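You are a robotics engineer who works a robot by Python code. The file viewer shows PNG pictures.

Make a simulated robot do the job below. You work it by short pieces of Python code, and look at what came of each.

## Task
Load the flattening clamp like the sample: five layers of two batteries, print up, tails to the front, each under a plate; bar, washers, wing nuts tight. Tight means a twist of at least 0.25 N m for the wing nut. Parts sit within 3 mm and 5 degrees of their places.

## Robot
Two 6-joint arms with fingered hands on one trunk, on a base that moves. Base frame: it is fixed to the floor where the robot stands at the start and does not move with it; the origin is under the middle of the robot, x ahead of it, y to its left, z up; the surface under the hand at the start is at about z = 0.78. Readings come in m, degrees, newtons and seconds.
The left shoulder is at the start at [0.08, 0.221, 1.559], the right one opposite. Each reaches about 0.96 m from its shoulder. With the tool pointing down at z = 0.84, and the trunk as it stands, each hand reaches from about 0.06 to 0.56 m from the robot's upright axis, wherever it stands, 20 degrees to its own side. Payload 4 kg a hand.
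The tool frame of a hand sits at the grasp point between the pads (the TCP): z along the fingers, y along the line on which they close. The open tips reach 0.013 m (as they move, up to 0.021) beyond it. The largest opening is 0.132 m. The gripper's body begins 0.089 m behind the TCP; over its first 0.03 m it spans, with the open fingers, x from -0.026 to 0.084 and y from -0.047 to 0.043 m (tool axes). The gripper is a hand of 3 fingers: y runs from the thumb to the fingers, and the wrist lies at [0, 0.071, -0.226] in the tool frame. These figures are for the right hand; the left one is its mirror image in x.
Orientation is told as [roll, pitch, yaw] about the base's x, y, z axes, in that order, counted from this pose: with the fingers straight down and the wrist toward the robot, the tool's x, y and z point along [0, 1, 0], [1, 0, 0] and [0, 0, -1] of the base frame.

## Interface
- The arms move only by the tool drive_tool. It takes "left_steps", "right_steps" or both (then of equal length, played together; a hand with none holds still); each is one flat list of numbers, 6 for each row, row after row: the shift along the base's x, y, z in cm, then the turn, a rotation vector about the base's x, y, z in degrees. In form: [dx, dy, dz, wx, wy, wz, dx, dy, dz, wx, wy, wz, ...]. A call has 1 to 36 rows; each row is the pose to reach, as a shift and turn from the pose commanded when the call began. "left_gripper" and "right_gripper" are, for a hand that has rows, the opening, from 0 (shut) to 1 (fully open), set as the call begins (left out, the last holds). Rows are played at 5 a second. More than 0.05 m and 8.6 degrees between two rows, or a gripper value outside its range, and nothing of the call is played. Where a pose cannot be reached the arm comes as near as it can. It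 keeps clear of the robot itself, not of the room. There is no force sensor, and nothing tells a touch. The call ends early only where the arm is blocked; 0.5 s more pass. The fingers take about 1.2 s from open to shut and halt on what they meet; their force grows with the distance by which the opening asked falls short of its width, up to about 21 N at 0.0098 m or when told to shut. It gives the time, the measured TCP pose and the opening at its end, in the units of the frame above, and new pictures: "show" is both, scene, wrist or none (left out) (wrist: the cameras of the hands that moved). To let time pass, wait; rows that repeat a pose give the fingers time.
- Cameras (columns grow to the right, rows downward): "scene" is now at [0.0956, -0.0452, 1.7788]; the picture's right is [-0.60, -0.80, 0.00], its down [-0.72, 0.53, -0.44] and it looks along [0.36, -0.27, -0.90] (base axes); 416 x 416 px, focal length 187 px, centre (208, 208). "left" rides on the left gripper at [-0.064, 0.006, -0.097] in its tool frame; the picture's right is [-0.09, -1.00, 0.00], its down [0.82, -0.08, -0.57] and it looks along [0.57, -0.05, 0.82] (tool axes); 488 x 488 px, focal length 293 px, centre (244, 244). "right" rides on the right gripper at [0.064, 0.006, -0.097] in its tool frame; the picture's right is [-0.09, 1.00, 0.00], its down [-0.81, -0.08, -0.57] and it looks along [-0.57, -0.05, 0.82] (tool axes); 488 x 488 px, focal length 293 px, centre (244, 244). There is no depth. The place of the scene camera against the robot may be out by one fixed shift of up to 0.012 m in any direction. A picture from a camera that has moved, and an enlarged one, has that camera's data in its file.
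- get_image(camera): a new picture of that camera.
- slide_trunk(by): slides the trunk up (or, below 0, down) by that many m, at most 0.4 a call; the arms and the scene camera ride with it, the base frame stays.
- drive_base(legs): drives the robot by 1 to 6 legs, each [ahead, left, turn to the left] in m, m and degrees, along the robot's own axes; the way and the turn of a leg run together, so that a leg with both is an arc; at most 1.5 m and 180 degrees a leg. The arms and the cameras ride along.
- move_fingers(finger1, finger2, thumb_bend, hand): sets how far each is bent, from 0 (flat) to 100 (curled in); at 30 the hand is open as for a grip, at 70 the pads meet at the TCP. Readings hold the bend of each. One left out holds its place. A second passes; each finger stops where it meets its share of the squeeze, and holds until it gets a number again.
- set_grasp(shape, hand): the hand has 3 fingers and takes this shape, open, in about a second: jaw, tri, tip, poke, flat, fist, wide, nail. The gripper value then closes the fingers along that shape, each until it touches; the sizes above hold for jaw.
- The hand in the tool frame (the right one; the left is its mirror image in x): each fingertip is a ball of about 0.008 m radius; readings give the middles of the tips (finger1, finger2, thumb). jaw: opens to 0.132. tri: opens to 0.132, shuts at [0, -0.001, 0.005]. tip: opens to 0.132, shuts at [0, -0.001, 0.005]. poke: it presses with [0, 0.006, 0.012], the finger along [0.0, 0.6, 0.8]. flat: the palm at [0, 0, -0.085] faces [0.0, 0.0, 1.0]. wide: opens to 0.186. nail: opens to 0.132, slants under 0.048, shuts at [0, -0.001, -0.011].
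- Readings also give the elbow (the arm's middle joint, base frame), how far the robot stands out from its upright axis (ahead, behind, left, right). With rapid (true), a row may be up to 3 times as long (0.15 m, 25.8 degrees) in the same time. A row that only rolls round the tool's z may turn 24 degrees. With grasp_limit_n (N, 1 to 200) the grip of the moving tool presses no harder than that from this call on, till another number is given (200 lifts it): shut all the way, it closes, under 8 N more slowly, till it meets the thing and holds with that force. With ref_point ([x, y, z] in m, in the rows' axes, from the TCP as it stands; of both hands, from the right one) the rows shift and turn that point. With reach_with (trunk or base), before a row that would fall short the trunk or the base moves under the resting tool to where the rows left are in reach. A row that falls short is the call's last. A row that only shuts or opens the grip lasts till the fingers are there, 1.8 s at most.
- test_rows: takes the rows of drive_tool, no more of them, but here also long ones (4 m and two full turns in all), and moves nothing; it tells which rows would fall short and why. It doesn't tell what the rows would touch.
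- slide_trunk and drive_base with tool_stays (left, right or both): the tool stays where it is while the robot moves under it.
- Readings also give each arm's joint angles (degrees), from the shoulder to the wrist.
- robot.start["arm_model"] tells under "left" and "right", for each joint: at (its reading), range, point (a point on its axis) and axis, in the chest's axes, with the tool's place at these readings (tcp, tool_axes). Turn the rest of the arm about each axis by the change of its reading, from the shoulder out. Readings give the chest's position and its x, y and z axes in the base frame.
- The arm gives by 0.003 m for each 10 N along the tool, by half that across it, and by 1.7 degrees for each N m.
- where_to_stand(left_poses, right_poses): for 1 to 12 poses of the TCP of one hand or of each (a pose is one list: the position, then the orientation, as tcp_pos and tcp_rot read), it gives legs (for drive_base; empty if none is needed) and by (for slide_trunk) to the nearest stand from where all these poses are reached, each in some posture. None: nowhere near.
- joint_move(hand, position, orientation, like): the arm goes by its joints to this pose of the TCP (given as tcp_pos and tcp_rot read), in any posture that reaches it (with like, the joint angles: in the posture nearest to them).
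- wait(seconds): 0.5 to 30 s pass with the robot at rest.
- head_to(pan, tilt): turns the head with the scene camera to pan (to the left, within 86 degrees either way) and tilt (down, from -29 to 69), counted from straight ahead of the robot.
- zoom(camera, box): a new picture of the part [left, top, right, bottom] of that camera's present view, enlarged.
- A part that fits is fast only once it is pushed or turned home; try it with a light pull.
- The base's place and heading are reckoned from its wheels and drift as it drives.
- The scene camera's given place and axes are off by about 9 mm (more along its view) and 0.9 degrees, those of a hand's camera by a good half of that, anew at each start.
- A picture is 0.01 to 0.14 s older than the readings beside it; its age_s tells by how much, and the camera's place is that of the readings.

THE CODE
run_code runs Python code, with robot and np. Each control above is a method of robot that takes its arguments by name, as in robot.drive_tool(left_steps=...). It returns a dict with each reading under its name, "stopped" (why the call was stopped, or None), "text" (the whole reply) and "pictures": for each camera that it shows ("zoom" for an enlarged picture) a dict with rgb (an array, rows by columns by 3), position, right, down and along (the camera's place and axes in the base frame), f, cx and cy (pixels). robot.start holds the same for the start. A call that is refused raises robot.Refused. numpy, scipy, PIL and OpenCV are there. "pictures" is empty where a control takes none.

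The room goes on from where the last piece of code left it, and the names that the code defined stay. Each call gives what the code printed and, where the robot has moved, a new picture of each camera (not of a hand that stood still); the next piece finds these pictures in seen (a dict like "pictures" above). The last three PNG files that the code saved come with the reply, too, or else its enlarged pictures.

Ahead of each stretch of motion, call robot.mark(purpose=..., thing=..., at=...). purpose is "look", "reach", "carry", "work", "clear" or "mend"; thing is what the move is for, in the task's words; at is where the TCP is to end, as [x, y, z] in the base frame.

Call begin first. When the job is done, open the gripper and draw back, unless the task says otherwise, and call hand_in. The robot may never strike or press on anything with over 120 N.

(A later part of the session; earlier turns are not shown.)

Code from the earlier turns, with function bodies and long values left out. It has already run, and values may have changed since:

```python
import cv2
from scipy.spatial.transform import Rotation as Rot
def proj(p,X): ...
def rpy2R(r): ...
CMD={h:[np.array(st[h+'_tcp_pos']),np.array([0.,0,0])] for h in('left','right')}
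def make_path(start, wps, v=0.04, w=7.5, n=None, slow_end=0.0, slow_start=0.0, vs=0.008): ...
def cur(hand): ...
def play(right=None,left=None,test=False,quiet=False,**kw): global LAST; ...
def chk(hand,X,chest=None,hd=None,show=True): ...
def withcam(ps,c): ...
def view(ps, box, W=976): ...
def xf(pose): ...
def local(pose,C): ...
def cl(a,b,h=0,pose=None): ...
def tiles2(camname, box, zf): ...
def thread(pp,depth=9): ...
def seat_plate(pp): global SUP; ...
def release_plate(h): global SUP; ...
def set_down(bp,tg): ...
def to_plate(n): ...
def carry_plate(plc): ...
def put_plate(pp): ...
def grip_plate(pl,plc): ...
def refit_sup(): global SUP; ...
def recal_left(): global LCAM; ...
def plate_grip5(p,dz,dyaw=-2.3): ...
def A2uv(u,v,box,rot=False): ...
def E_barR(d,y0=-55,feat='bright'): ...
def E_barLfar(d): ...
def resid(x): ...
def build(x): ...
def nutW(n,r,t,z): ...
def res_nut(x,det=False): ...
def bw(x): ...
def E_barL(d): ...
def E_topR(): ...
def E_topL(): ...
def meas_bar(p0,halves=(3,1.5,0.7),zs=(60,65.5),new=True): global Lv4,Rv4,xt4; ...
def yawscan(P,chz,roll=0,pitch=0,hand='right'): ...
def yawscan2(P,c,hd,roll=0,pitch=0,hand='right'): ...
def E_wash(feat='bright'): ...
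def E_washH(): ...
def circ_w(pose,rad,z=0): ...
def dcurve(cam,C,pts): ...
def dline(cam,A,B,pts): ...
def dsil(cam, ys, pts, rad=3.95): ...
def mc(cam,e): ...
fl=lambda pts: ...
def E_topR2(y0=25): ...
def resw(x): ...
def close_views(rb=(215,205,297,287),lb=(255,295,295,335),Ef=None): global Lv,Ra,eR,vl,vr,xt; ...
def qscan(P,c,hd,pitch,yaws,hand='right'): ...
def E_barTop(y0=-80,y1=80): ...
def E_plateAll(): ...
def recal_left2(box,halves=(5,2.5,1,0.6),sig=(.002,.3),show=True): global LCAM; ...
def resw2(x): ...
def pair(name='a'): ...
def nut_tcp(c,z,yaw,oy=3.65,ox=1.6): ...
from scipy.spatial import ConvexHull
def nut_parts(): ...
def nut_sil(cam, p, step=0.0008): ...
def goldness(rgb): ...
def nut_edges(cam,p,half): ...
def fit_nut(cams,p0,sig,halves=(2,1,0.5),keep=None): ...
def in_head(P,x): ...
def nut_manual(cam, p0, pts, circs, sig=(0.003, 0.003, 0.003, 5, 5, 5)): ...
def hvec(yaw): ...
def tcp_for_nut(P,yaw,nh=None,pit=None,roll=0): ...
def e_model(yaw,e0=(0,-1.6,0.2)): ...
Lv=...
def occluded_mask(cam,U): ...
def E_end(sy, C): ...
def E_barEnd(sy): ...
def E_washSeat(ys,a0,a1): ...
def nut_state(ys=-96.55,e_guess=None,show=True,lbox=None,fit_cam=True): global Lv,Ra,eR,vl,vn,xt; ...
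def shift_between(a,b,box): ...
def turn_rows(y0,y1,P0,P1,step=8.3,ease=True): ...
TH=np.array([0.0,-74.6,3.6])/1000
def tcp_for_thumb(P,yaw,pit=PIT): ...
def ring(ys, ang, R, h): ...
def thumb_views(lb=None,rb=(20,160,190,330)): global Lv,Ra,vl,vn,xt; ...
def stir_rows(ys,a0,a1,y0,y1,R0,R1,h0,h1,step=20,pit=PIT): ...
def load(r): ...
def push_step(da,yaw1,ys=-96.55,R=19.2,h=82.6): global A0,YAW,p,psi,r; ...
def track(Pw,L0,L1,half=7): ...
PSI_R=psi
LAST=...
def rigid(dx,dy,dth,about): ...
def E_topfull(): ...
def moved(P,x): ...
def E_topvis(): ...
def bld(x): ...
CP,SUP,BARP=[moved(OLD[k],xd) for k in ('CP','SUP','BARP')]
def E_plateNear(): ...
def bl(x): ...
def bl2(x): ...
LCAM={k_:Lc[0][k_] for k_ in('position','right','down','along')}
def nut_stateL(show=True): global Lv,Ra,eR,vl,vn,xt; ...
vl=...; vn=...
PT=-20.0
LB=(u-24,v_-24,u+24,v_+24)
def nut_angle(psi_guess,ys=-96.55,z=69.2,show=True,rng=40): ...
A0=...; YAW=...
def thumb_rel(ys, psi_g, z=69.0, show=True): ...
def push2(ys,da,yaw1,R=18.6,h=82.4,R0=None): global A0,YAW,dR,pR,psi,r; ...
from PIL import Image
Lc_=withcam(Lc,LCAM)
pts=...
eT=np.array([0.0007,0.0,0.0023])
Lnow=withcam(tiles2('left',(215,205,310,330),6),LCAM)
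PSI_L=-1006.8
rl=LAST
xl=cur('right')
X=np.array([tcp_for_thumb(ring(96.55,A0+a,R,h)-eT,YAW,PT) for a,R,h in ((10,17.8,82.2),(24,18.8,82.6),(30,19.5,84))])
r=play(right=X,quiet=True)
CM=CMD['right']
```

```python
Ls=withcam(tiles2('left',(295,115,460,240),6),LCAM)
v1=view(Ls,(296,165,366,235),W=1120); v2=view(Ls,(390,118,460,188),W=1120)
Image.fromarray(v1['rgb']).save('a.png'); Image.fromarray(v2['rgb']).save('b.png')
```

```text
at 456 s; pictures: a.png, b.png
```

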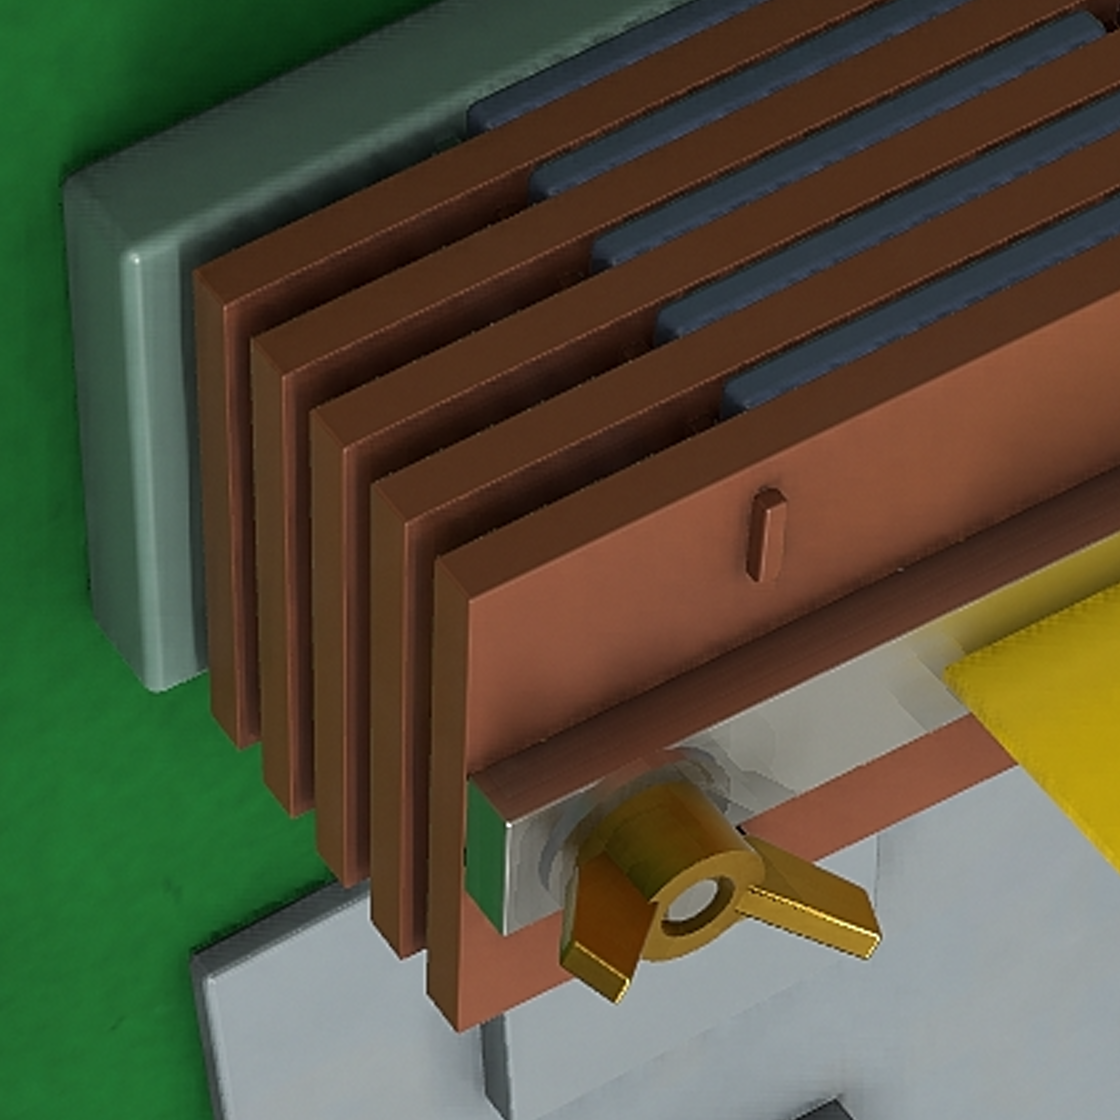

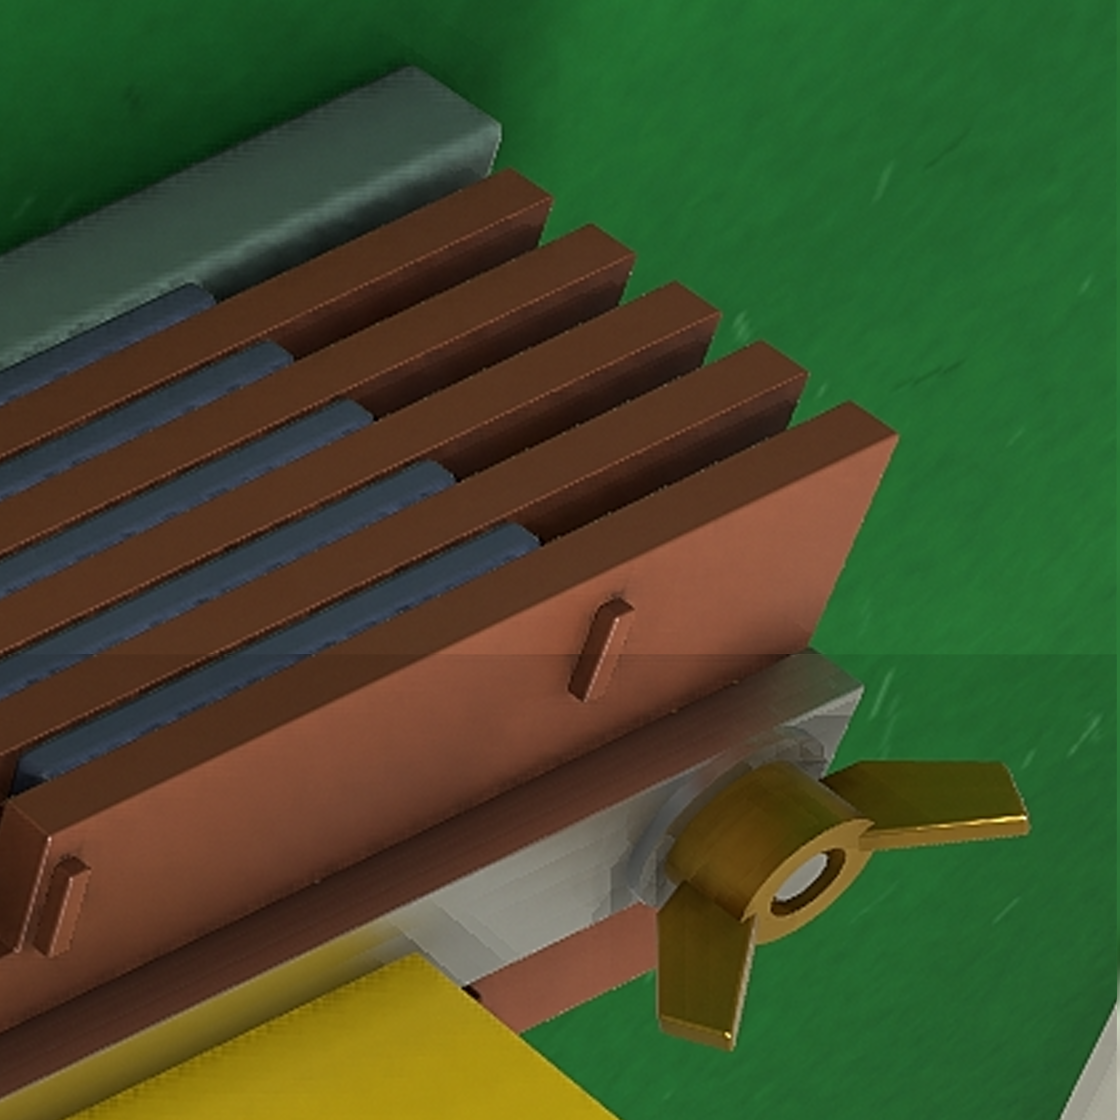

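```python
from scipy.optimize import least_squares
c1=[(224,307),(283,377),(345,449),(407,523),(471,600)]
c2=[(238,750),(291,818),(345,888),(401,959),(458,1031)]
c3=[(552,200),(635,257),(720,315),(808,374),(898,435)]
def res(p):
    Rm=Rot.from_rotvec(p[3:6]).as_matrix(); out=[]
    for i in range(5):
        h=(i+1)*p[6]
        for v,c,(a,b) in ((v1,c1,(0,0)),(v1,c2,(0,-p[7])),(v2,c3,(220,0))):
            out+=list(proj(v,p[:3]+Rm@np.array([a,b,h])/1000)-np.array(c[i]))
    return np.array(out)
s=least_squares(res,[0.46,0.06,0.8,0,0,0,11.8,74],x_scale=[.001]*3+[.01]*3+[1,1]); p=s.x; print(p.round(4),np.abs(s.fun).max())
Rm=Rot.from_rotvec(p[3:6]).as_matrix()
def hgt(v,uv,a,b):
    s=least_squares(lambda q:proj(v,p[:3]+Rm@np.array([a+q[1],b,q[0]])/1000)-np.array(uv),[70,0]); return s.x.round(2)
print('stud top',hgt(v1,(693,900),13.45,-p[7]/2),hgt(v2,(803,876),220-13.45,-p[7]/2),'hub top',hgt(v1,(698,905),13.45,-p[7]/2),hgt(v2,(806,882),220-13.45,-p[7]/2))
print('bar top',hgt(v1,(508,822),0,-p[7]/2+10))
```

```text
[ 0.4665  0.066   0.8032 -0.0039  0.002  -0.1618 11.8682 72.8113] 1.1512360065355551
stud top [79.25  0.83] [79.15 -0.98] hub top [80.04  0.89] [79.97 -1.35]
bar top [67.47 -0.13]
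at 456 s; pictures: none, as the robot has not moved
```

```python
def thumb_of(x): return x[:3]+rpy2R(x[3:])@TH
def thumb_path(wps,**kw):
    x0=cur('right'); s=np.r_[thumb_of(x0),x0[3:]]
    T=make_path(s,[np.r_[P,0,pit,y] for P,pit,y in wps],**kw)
    return np.array([tcp_for_thumb(t[:3],t[5],t[4]) for t in T])
eT=np.array([0.0015,0.001,0.0023]); YAW=112; A0=PSI_R+60; psi=PSI_R
P0=thumb_of(cur('right')); Pe=ring(-96.55,A0,19.5,82.6)-eT
X=thumb_path([(P0+[0,0.002,0.022],-20,-88),(P0*0.8+Pe*0.2+[0,0,0.036],-20,-45),(P0*0.2+Pe*0.8+[0,0,0.036],-20,65),(Pe+[0,0,0.022],-20,107),(Pe,-20,112)],v=0.03,w=8.2,slow_end=0.006,vs=0.007,slow_start=0.004)
print(len(X)); chk('right',X)
T=np.array([thumb_of(x) for x in X]); print(np.c_[np.array([local(CP,t) for t in T])*1000,X[:,5]].round(0))
play(right=X,test=True)
```

```text
30
right [23, 24, 28, 37, 35, 32, 28, 25, 22, 19, 16, 14, 11, 9, 7, 5, 4, 3, 2, 2, 3, 3, 4, 6, 8, 11, 15, 17, 19, 19] last q [-24 -13   0  99 -18 -96 -62]
[[ -13.  112.   84.  -92.]
 [ -13.  113.   91.  -91.]
 [ -13.  114.  105.  -87.]
 [ -12.  108.  110.  -79.]
 [ -11.   99.  114.  -71.]
 [ -10.   90.  116.  -63.]
 [  -8.   80.  117.  -55.]
 [  -7.   71.  117.  -47.]
 [  -6.   62.  117.  -39.]
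 [  -4.   53.  117.  -30.]
 [  -3.   44.  117.  -22.]
 [  -2.   34.  117.  -14.]
 [  -0.   25.  117.   -6.]
 [   1.   15.  117.    2.]
 [   3.    5.  117.   10.]
 [   4.   -4.  117.   18.]
 [   5.  -14.  117.   26.]
 [   7.  -23.  117.   35.]
 [   8.  -33.  117.   43.]
 [   9.  -42.  117.   51.]
 [  11.  -51.  117.   59.]
 [  12.  -60.  117.   67.]
 [  13.  -69.  116.   75.]
 [  15.  -79.  114.   83.]
 [  16.  -88.  112.   91.]
 [  17.  -96.  108.  100.]
 [  18. -100.  101.  108.]
 [  18. -100.   89.  111.]
 [  18. -100.   83.  112.]
 [  18. -100.   80.  112.]]
every row is in reach
right fingertips at the last pose, as now bent (base frame): [[0.264, -0.058, 0.929], [0.286, -0.049, 0.928], [0.327, -0.184, 0.879]]
at 456 s; pictures: scene
```

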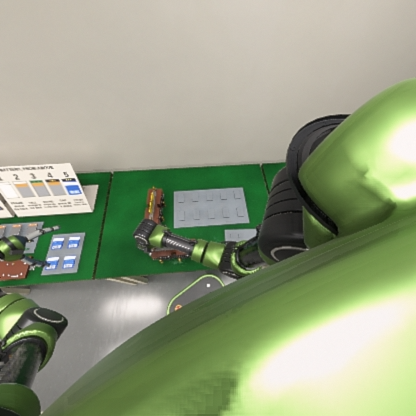

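```python
X=thumb_path([(P0+[0,0.002,0.022],-20,-88),(P0*0.8+Pe*0.2+[0,0,0.034],-22,-45),(P0*0.2+Pe*0.8+[0,0,0.032],-25,65),(Pe+[0,0,0.022],-20.5,107),(Pe,-20,112)],v=0.03,w=8.2,slow_end=0.006,vs=0.007,slow_start=0.004)
m=chk('right',X); assert min(m)>=4
robot.mark(purpose='reach',thing='wing nut',at=[float(v) for v in X[-1][:3]])
r=play(right=X,quiet=True); load(r); print(r['right_tcp_rot'])
u=proj(LCAM if 'f' in LCAM else Lv[0],cl(0,-96.55,80)); LBR=(u[0]-20,u[1]-20,u[0]+20,u[1]+20); LBL=LB
thumb_views(lb=LBR,rb=(0,130,190,320)); pR,dR=thumb_rel(-96.55,psi,z=68.7)
Image.fromarray(vl['rgb']).rotate(180).save('b.png')
```

```text
right [23, 24, 28, 37, 35, 32, 28, 25, 23, 20, 18, 15, 13, 11, 10, 9, 8, 7, 7, 7, 7, 8, 9, 10, 11, 13, 15, 18, 19, 19] last q [-24 -13   0  99 -18 -96 -62]
yaw give -0.10 deg -> -0.8 N at the thumb; TCP give side -2.6 ahead 0.3 up 0.5; thumb [0.0002, -0.0752, 0.0037]
[0.4, -20.1, 111.9]
130/139 med 0.08
right cam: wing -793.3; thumb along the wing 8.0, off its plane 18.8, above base 13.9; nut seen at [-2.3 -3.6 68.5]
at 462 s; pictures: scene, right, a.png, b.png
```

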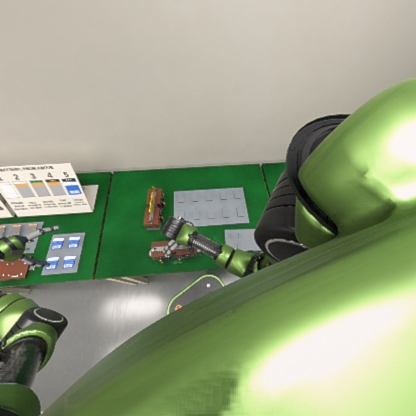

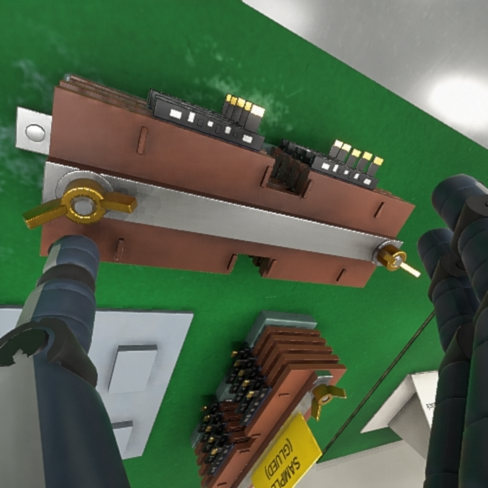

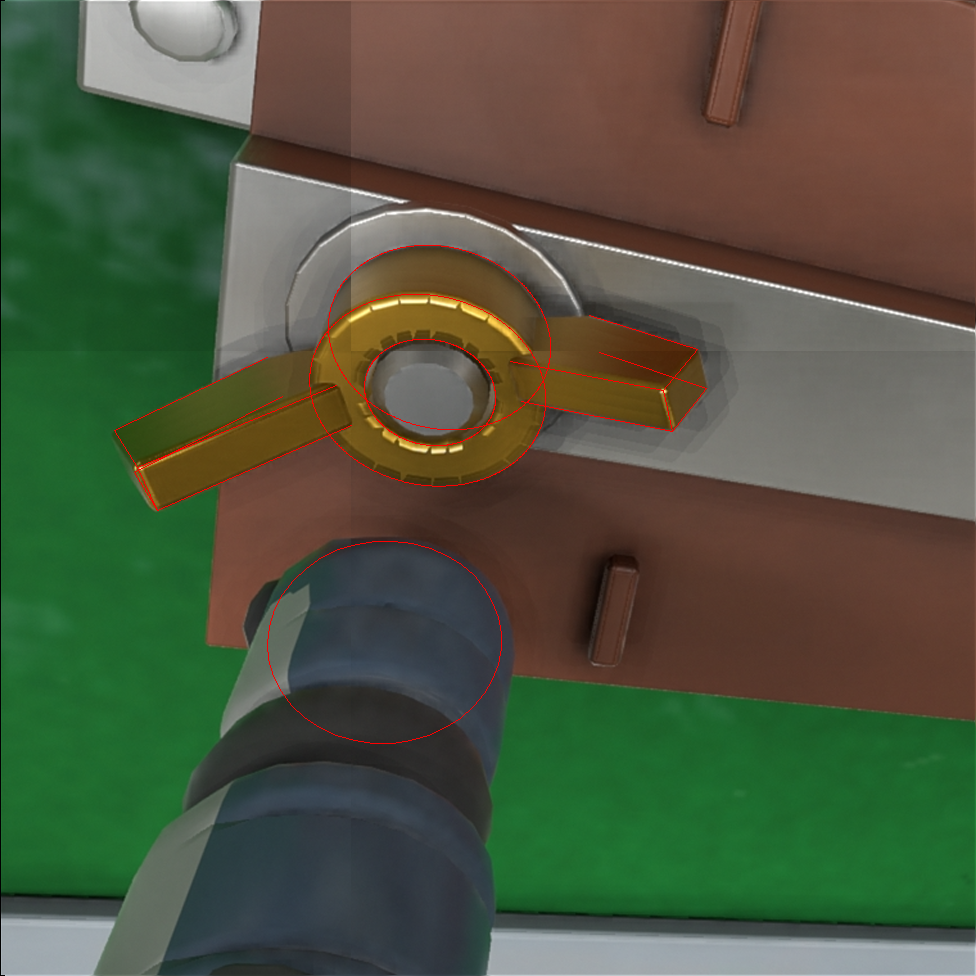

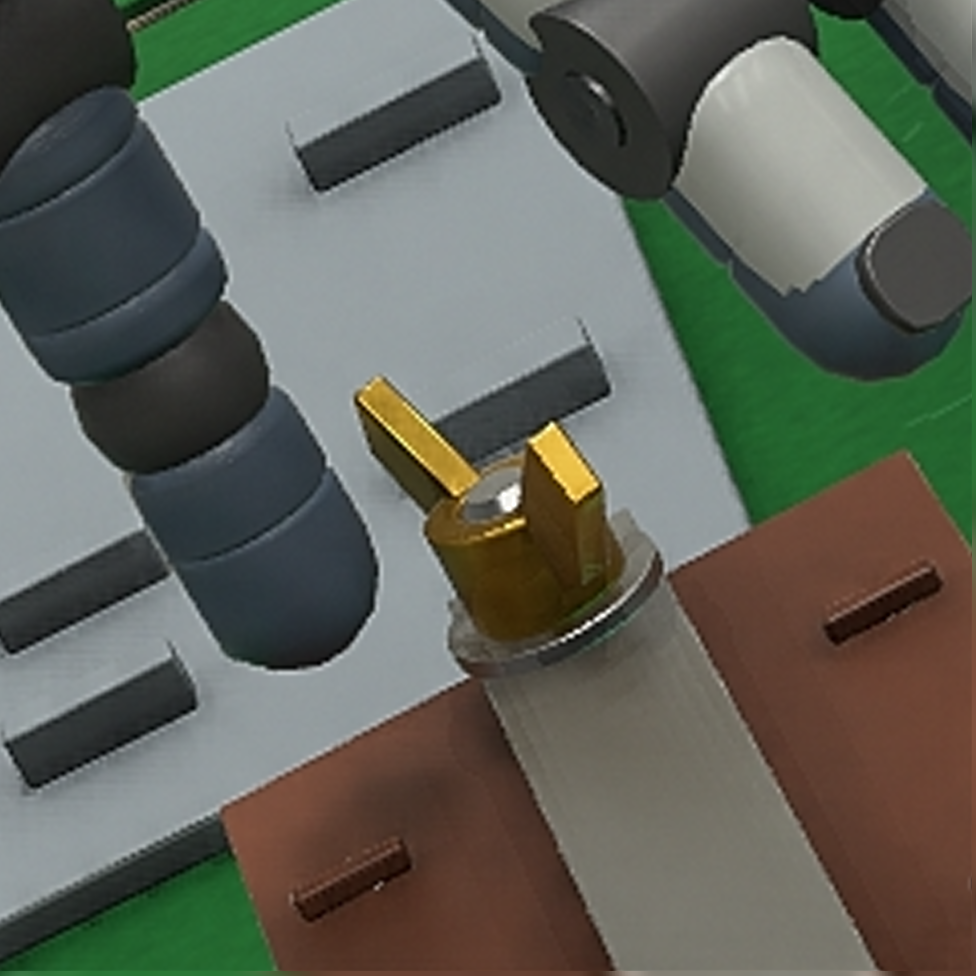

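```python
HIST=[]
def push3(ys,da,yaw1,R=17.6,h=82.2,R0=None,e1=None,z=68.3,lagg=8,step=14):
    global A0,YAW,psi,r,pR,dR,eT
    e0=eT.copy(); e1=e0 if e1 is None else np.array(e1)/1000
    X=stir_rows(ys,A0,A0-da,YAW,yaw1,R if R0 is None else R0,R,h,h,step=min(step,8.0*da/max(abs(yaw1-YAW),1e-6)),pit=PT)
    s=np.linspace(0,1,len(X)+1)[1:,None]; X[:,:3]-=s*(e1-e0)
    m=chk('right',X,show=False)
    if min(m)<3: print('limit',m); return None
    robot.mark(purpose='work',thing='wing nut',at=[float(v) for v in X[-1][:3]])
    r=play(right=X,quiet=True); A0-=da; YAW=yaw1; eT=e1; load(r)
    print('  rot',r['right_tcp_rot'],'cmd',cur('right')[3:],'rows',len(X))
    thumb_views(lb=LBR if ys<0 else LBL,rb=(0,150,190,340))
    g=goldness(np.asarray(vn['rgb']))>0.5; best=None
    for a in A0-32+np.arange(-6,lagg+30,6):
      for dx in (-3,-1.5,0,1.5):
        for dy in (-3,-1.5,0,1.5):
            p=np.r_[cl(dx,ys+dy,z),0,0,a]; R_,t_=xf(p); M=np.zeros(g.shape,np.uint8)
            for V in nut_parts():
                U=proj(vn,V@R_.T+t_); cv2.fillConvexPoly(M,np.round(U[ConvexHull(U).vertices]).astype(np.int32),1)
            sc=(g&(M>0)).sum()
            if best is None or sc>best[0]: best=(sc,a)
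    pR,dR=thumb_rel(ys,best[1],z=z); psi=pR[5]
    Image.fromarray(vl['rgb']).rotate(180).save('b.png')
    w=np.array([np.cos(np.radians(psi)),np.sin(np.radians(psi)),0]); n=np.array([-w[1],w[0],0]); dc=(ring(ys,A0,R,h)-cl(0,ys,h))*1000
    print('  thumb at %.0f; aimed along %.1f off %.1f; seen minus aimed: along %.1f off %.1f; hand yaw %.0f'%(A0,dc@w,dc@n,dR@w-dc@w,dR@n-dc@n,YAW))
    HIST.append((ys,psi,YAW,(r['right_tcp_rot'][2]-YAW+180)%360-180,dR@n-dc@n))
eT=np.array([0.0026,0.0028,0.0023])
push3(-96.55,96,55,R0=19.5,e1=(3.0,1.5,2.3))
```

```text
yaw give 0.50 deg -> 4.0 N at the thumb; TCP give side -2.8 ahead 1.9 up -0.7; thumb [-0.0002, -0.0759, 0.0054]
  rot [-0.2, -20.0, 55.5] cmd [  0. -20.  55.] rows 9
109/129 med 0.10
right cam: wing -850.0; thumb along the wing 13.8, off its plane 8.4, above base 12.2; nut seen at [-4.7 -3.4 67.7]
  thumb at -828; aimed along 16.4 off 6.5; seen minus aimed: along -2.6 off 1.9; hand yaw 55
at 465 s; pictures: scene, right, a.png, b.png
```

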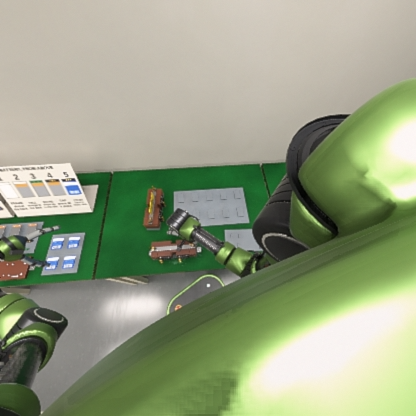

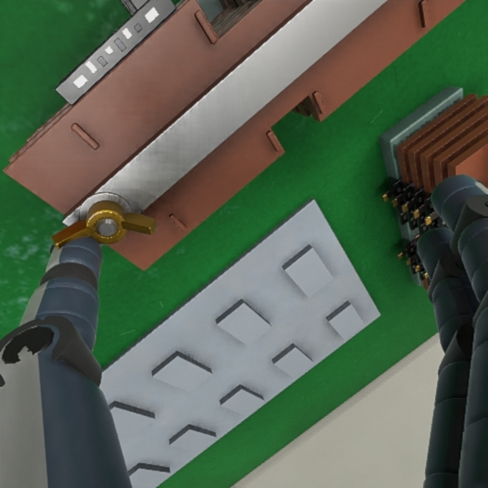

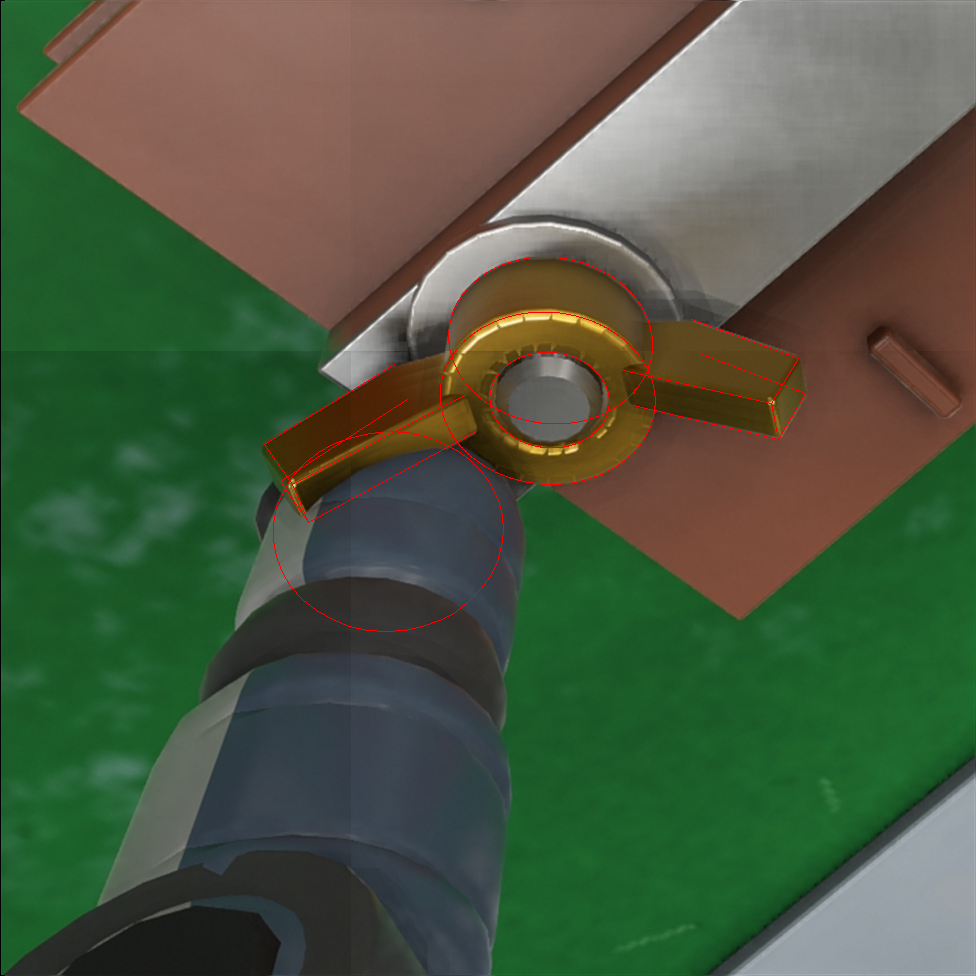

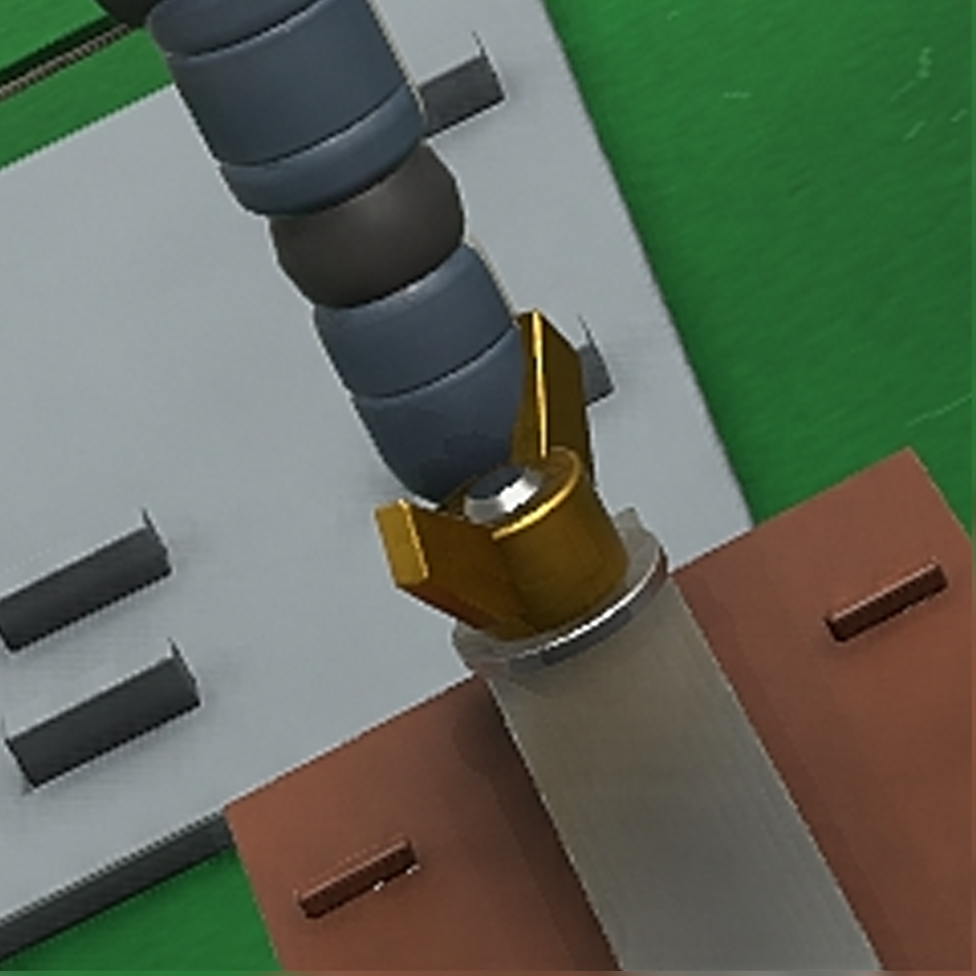

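```python
print(HIST)
eT=np.array([0.0042,0.0030,0.0018])
push3(-96.55,80,-18,e1=(4.2,1.8,2.0))
```

```text
[(-96.55, np.float64(-849.9509274461587), 55, 0.5, np.float64(1.9322023338407588))]
yaw give 0.80 deg -> 6.4 N at the thumb; TCP give side -1.2 ahead 0.8 up -1.7; thumb [0.0001, -0.0766, 0.0038]
  rot [-0.3, -19.6, -17.2] cmd [  0. -20. -18.] rows 11
90/134 med 0.13
right cam: wing -929.0; thumb along the wing 19.2, off its plane 8.4, above base 14.2; nut seen at [-2.5 -1.4 67.2]
  thumb at -908; aimed along 16.5 off 6.2; seen minus aimed: along 2.7 off 2.2; hand yaw -18
at 467 s; pictures: scene, right, a.png, b.png
```

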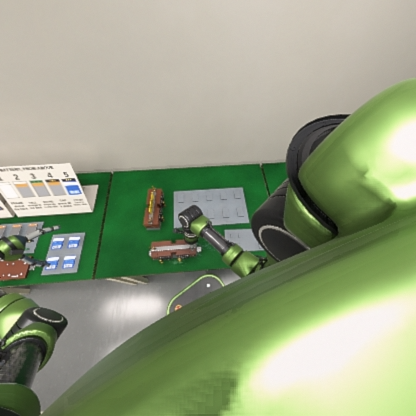

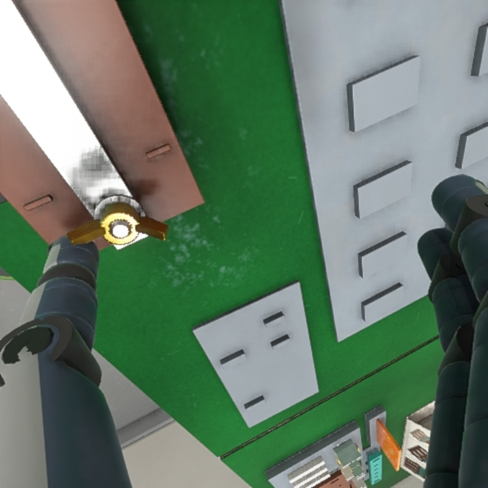

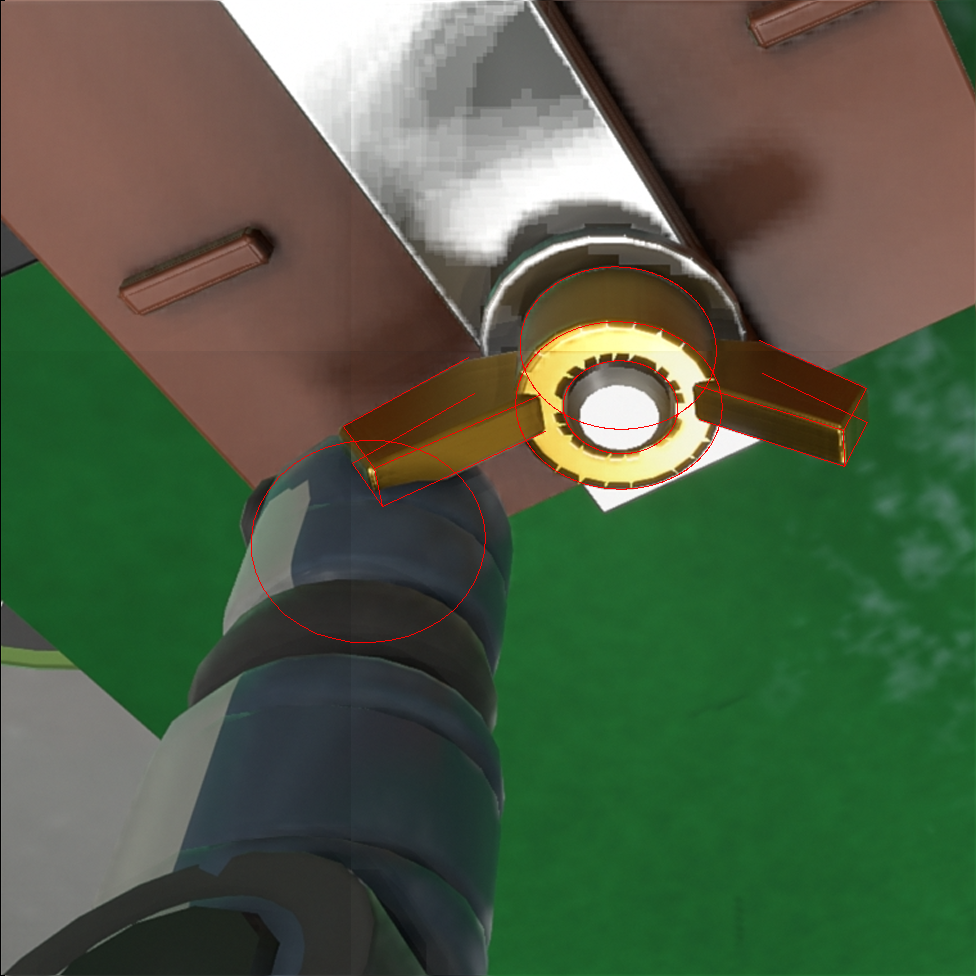

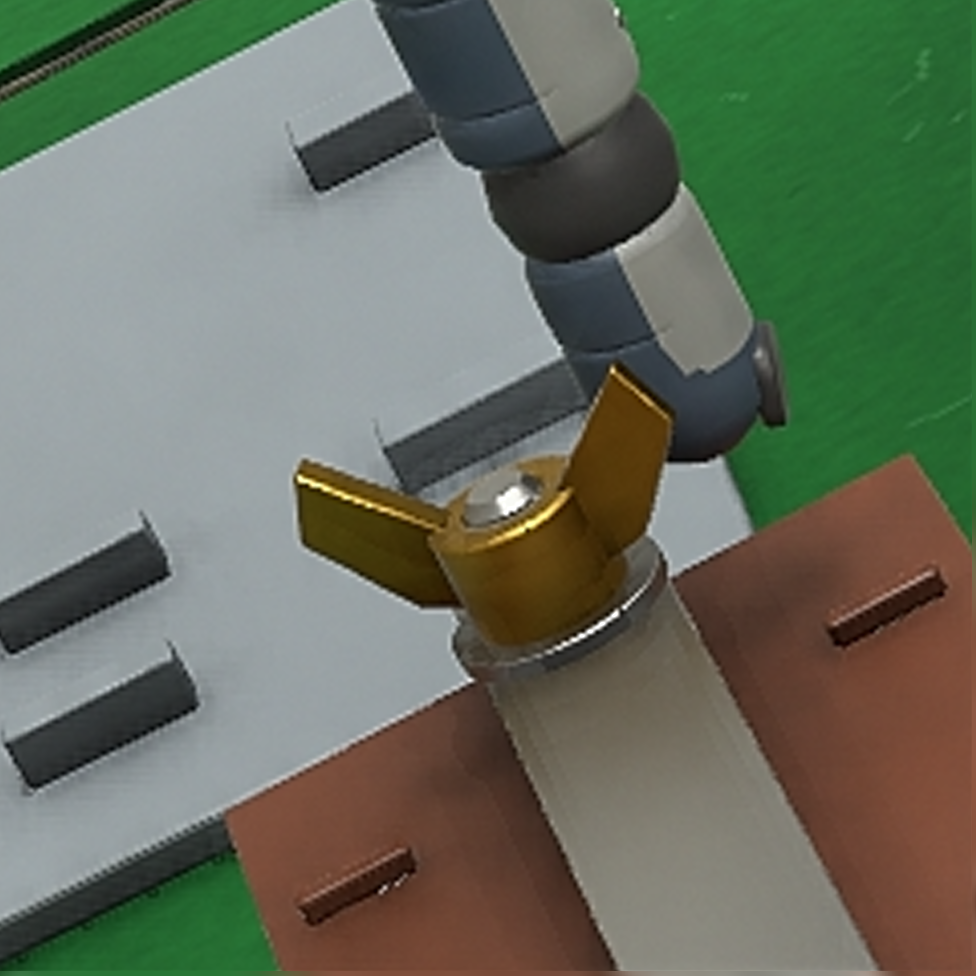

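```python
eT=np.array([0.0035,0.0020,0.0021])
push3(-96.55,90,-104,e1=(2.6,2.0,2.1),z=67.8)
```

```text
yaw give 0.70 deg -> 5.6 N at the thumb; TCP give side -2.6 ahead -0.6 up 0.3; thumb [-0.0011, -0.0751, 0.0044]
  rot [-0.5, -20.1, -103.3] cmd [   0.  -20. -104.] rows 12
100/127 med 0.09
right cam: wing -1014.0; thumb along the wing 17.1, off its plane 8.9, above base 14.4; nut seen at [-0.5 -3.  67. ]
  thumb at -998; aimed along 17.0 off 4.7; seen minus aimed: along 0.1 off 4.2; hand yaw -104
at 470 s; pictures: scene, right, a.png, b.png
```

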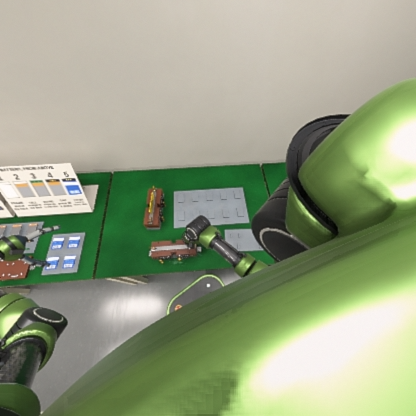

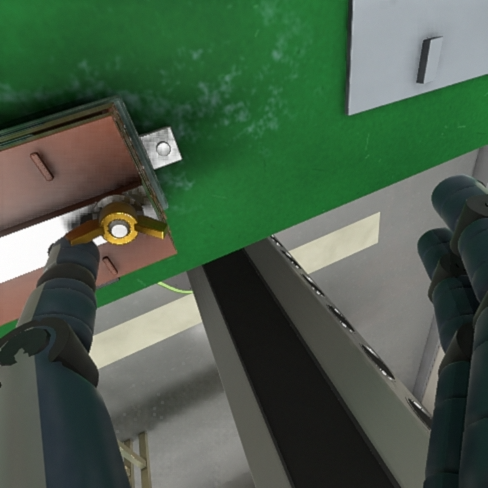

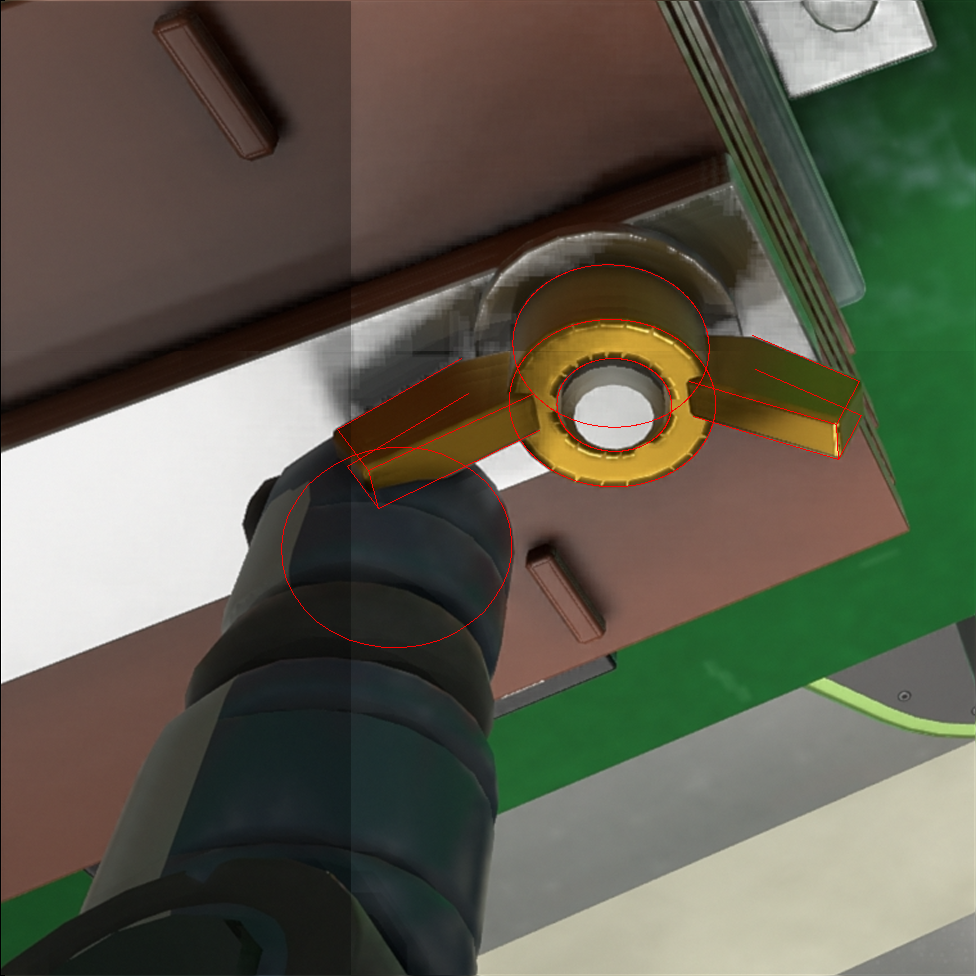

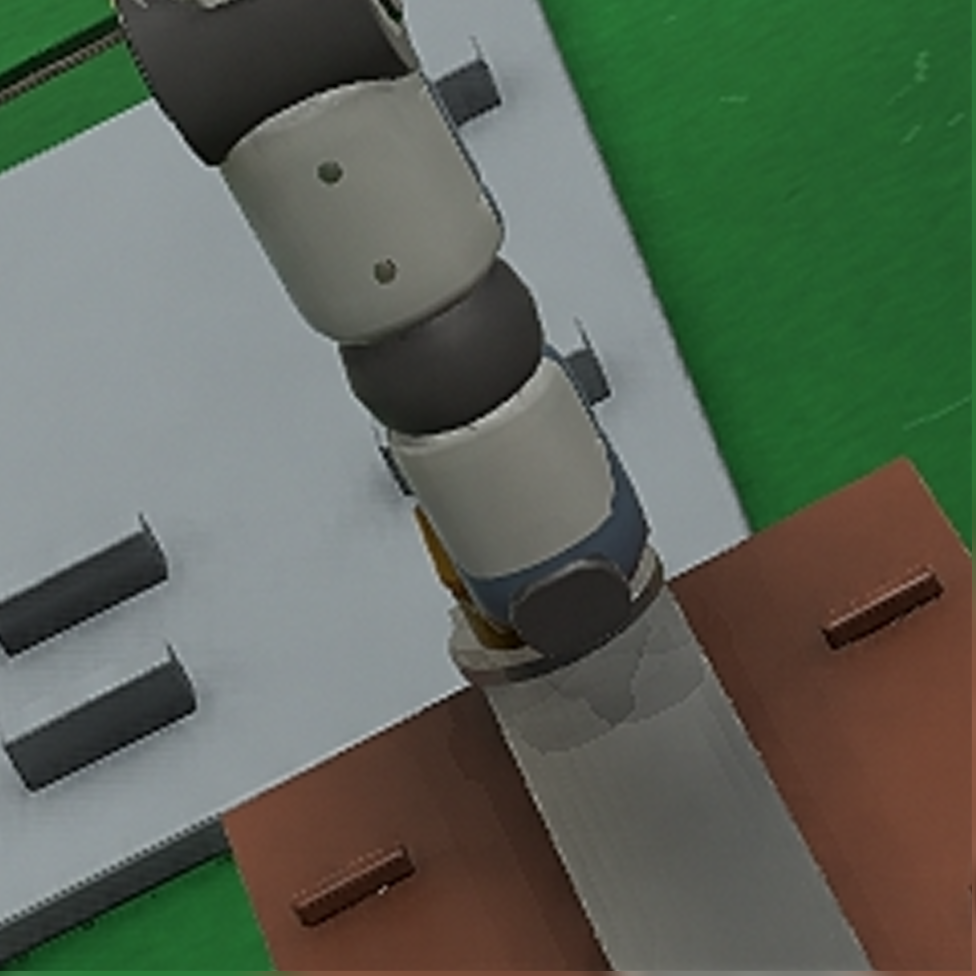

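```python
Lnow=withcam(tiles2('left',(215,205,310,330),6),LCAM)
for k in ['base L corner','foot','plate1 L corner','plate2 L corner','plate3 L corner','plate4 L corner','plate5 L corner','rib mid']: print(k,track(pts[k],Lc_,Lnow,half=3.5))
u=proj(Lnow[0],cl(0,96.55,76)); bxn=(u[0]-14,u[1]-16,u[0]+14,u[1]+12)
va=view(Lc_,bxn,W=700); vb=view(Lnow,bxn,W=700)
def circ(ys,r,h,n=60): return [cl(r*np.cos(t),ys+r*np.sin(t),h) for t in np.linspace(0,2*np.pi,n)]
Image.fromarray(np.hstack([va['rgb'],vb['rgb']])).save('a.png')
vv=view(Lnow,(220,205,285,275),W=1040); Image.fromarray(vv['rgb']).save('b.png')
```

```text
base L corner (array([-0.11,  1.13]), 0.97)
foot (array([0.01, 1.21]), 0.97)
plate1 L corner (array([-0.14,  0.3 ]), 0.93)
plate2 L corner (array([-0.15, -0.1 ]), 0.92)
plate3 L corner (array([-0.17, -0.48]), 0.93)
plate4 L corner (array([-0.19, -0.61]), 0.91)
plate5 L corner (array([-0.19, -0.59]), 0.96)
rib mid (array([-0.2, -0.5]), 0.85)
at 470 s; pictures: a.png, b.png
```

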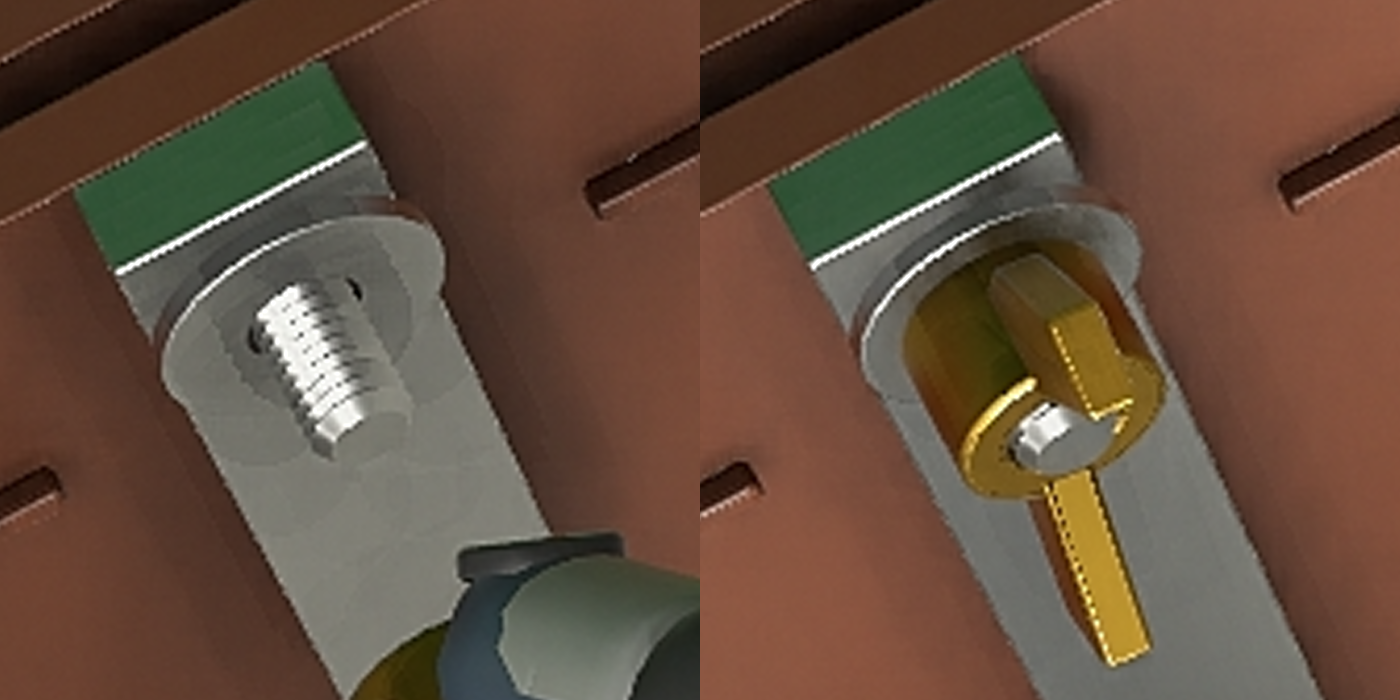

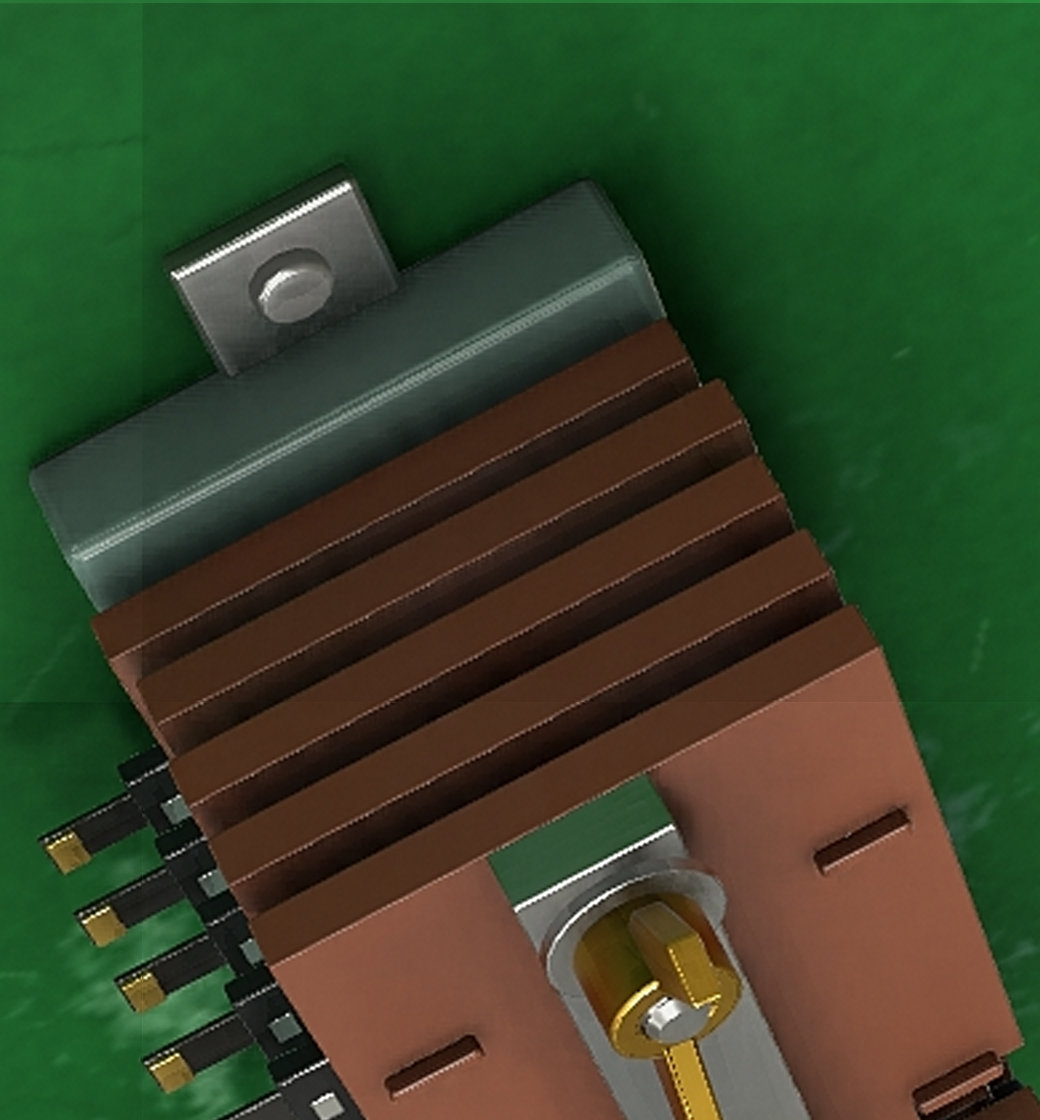

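```python
def snap():
    T=tiles2('right',(0,0,488,400),3); x=cur('right')
    return T,x,LAST
SN0=snap(); print(len(SN0[0]))
```

```text
13
at 470 s; pictures: 2884_zoom.png, 2885_zoom.png, 2886_zoom.png
```

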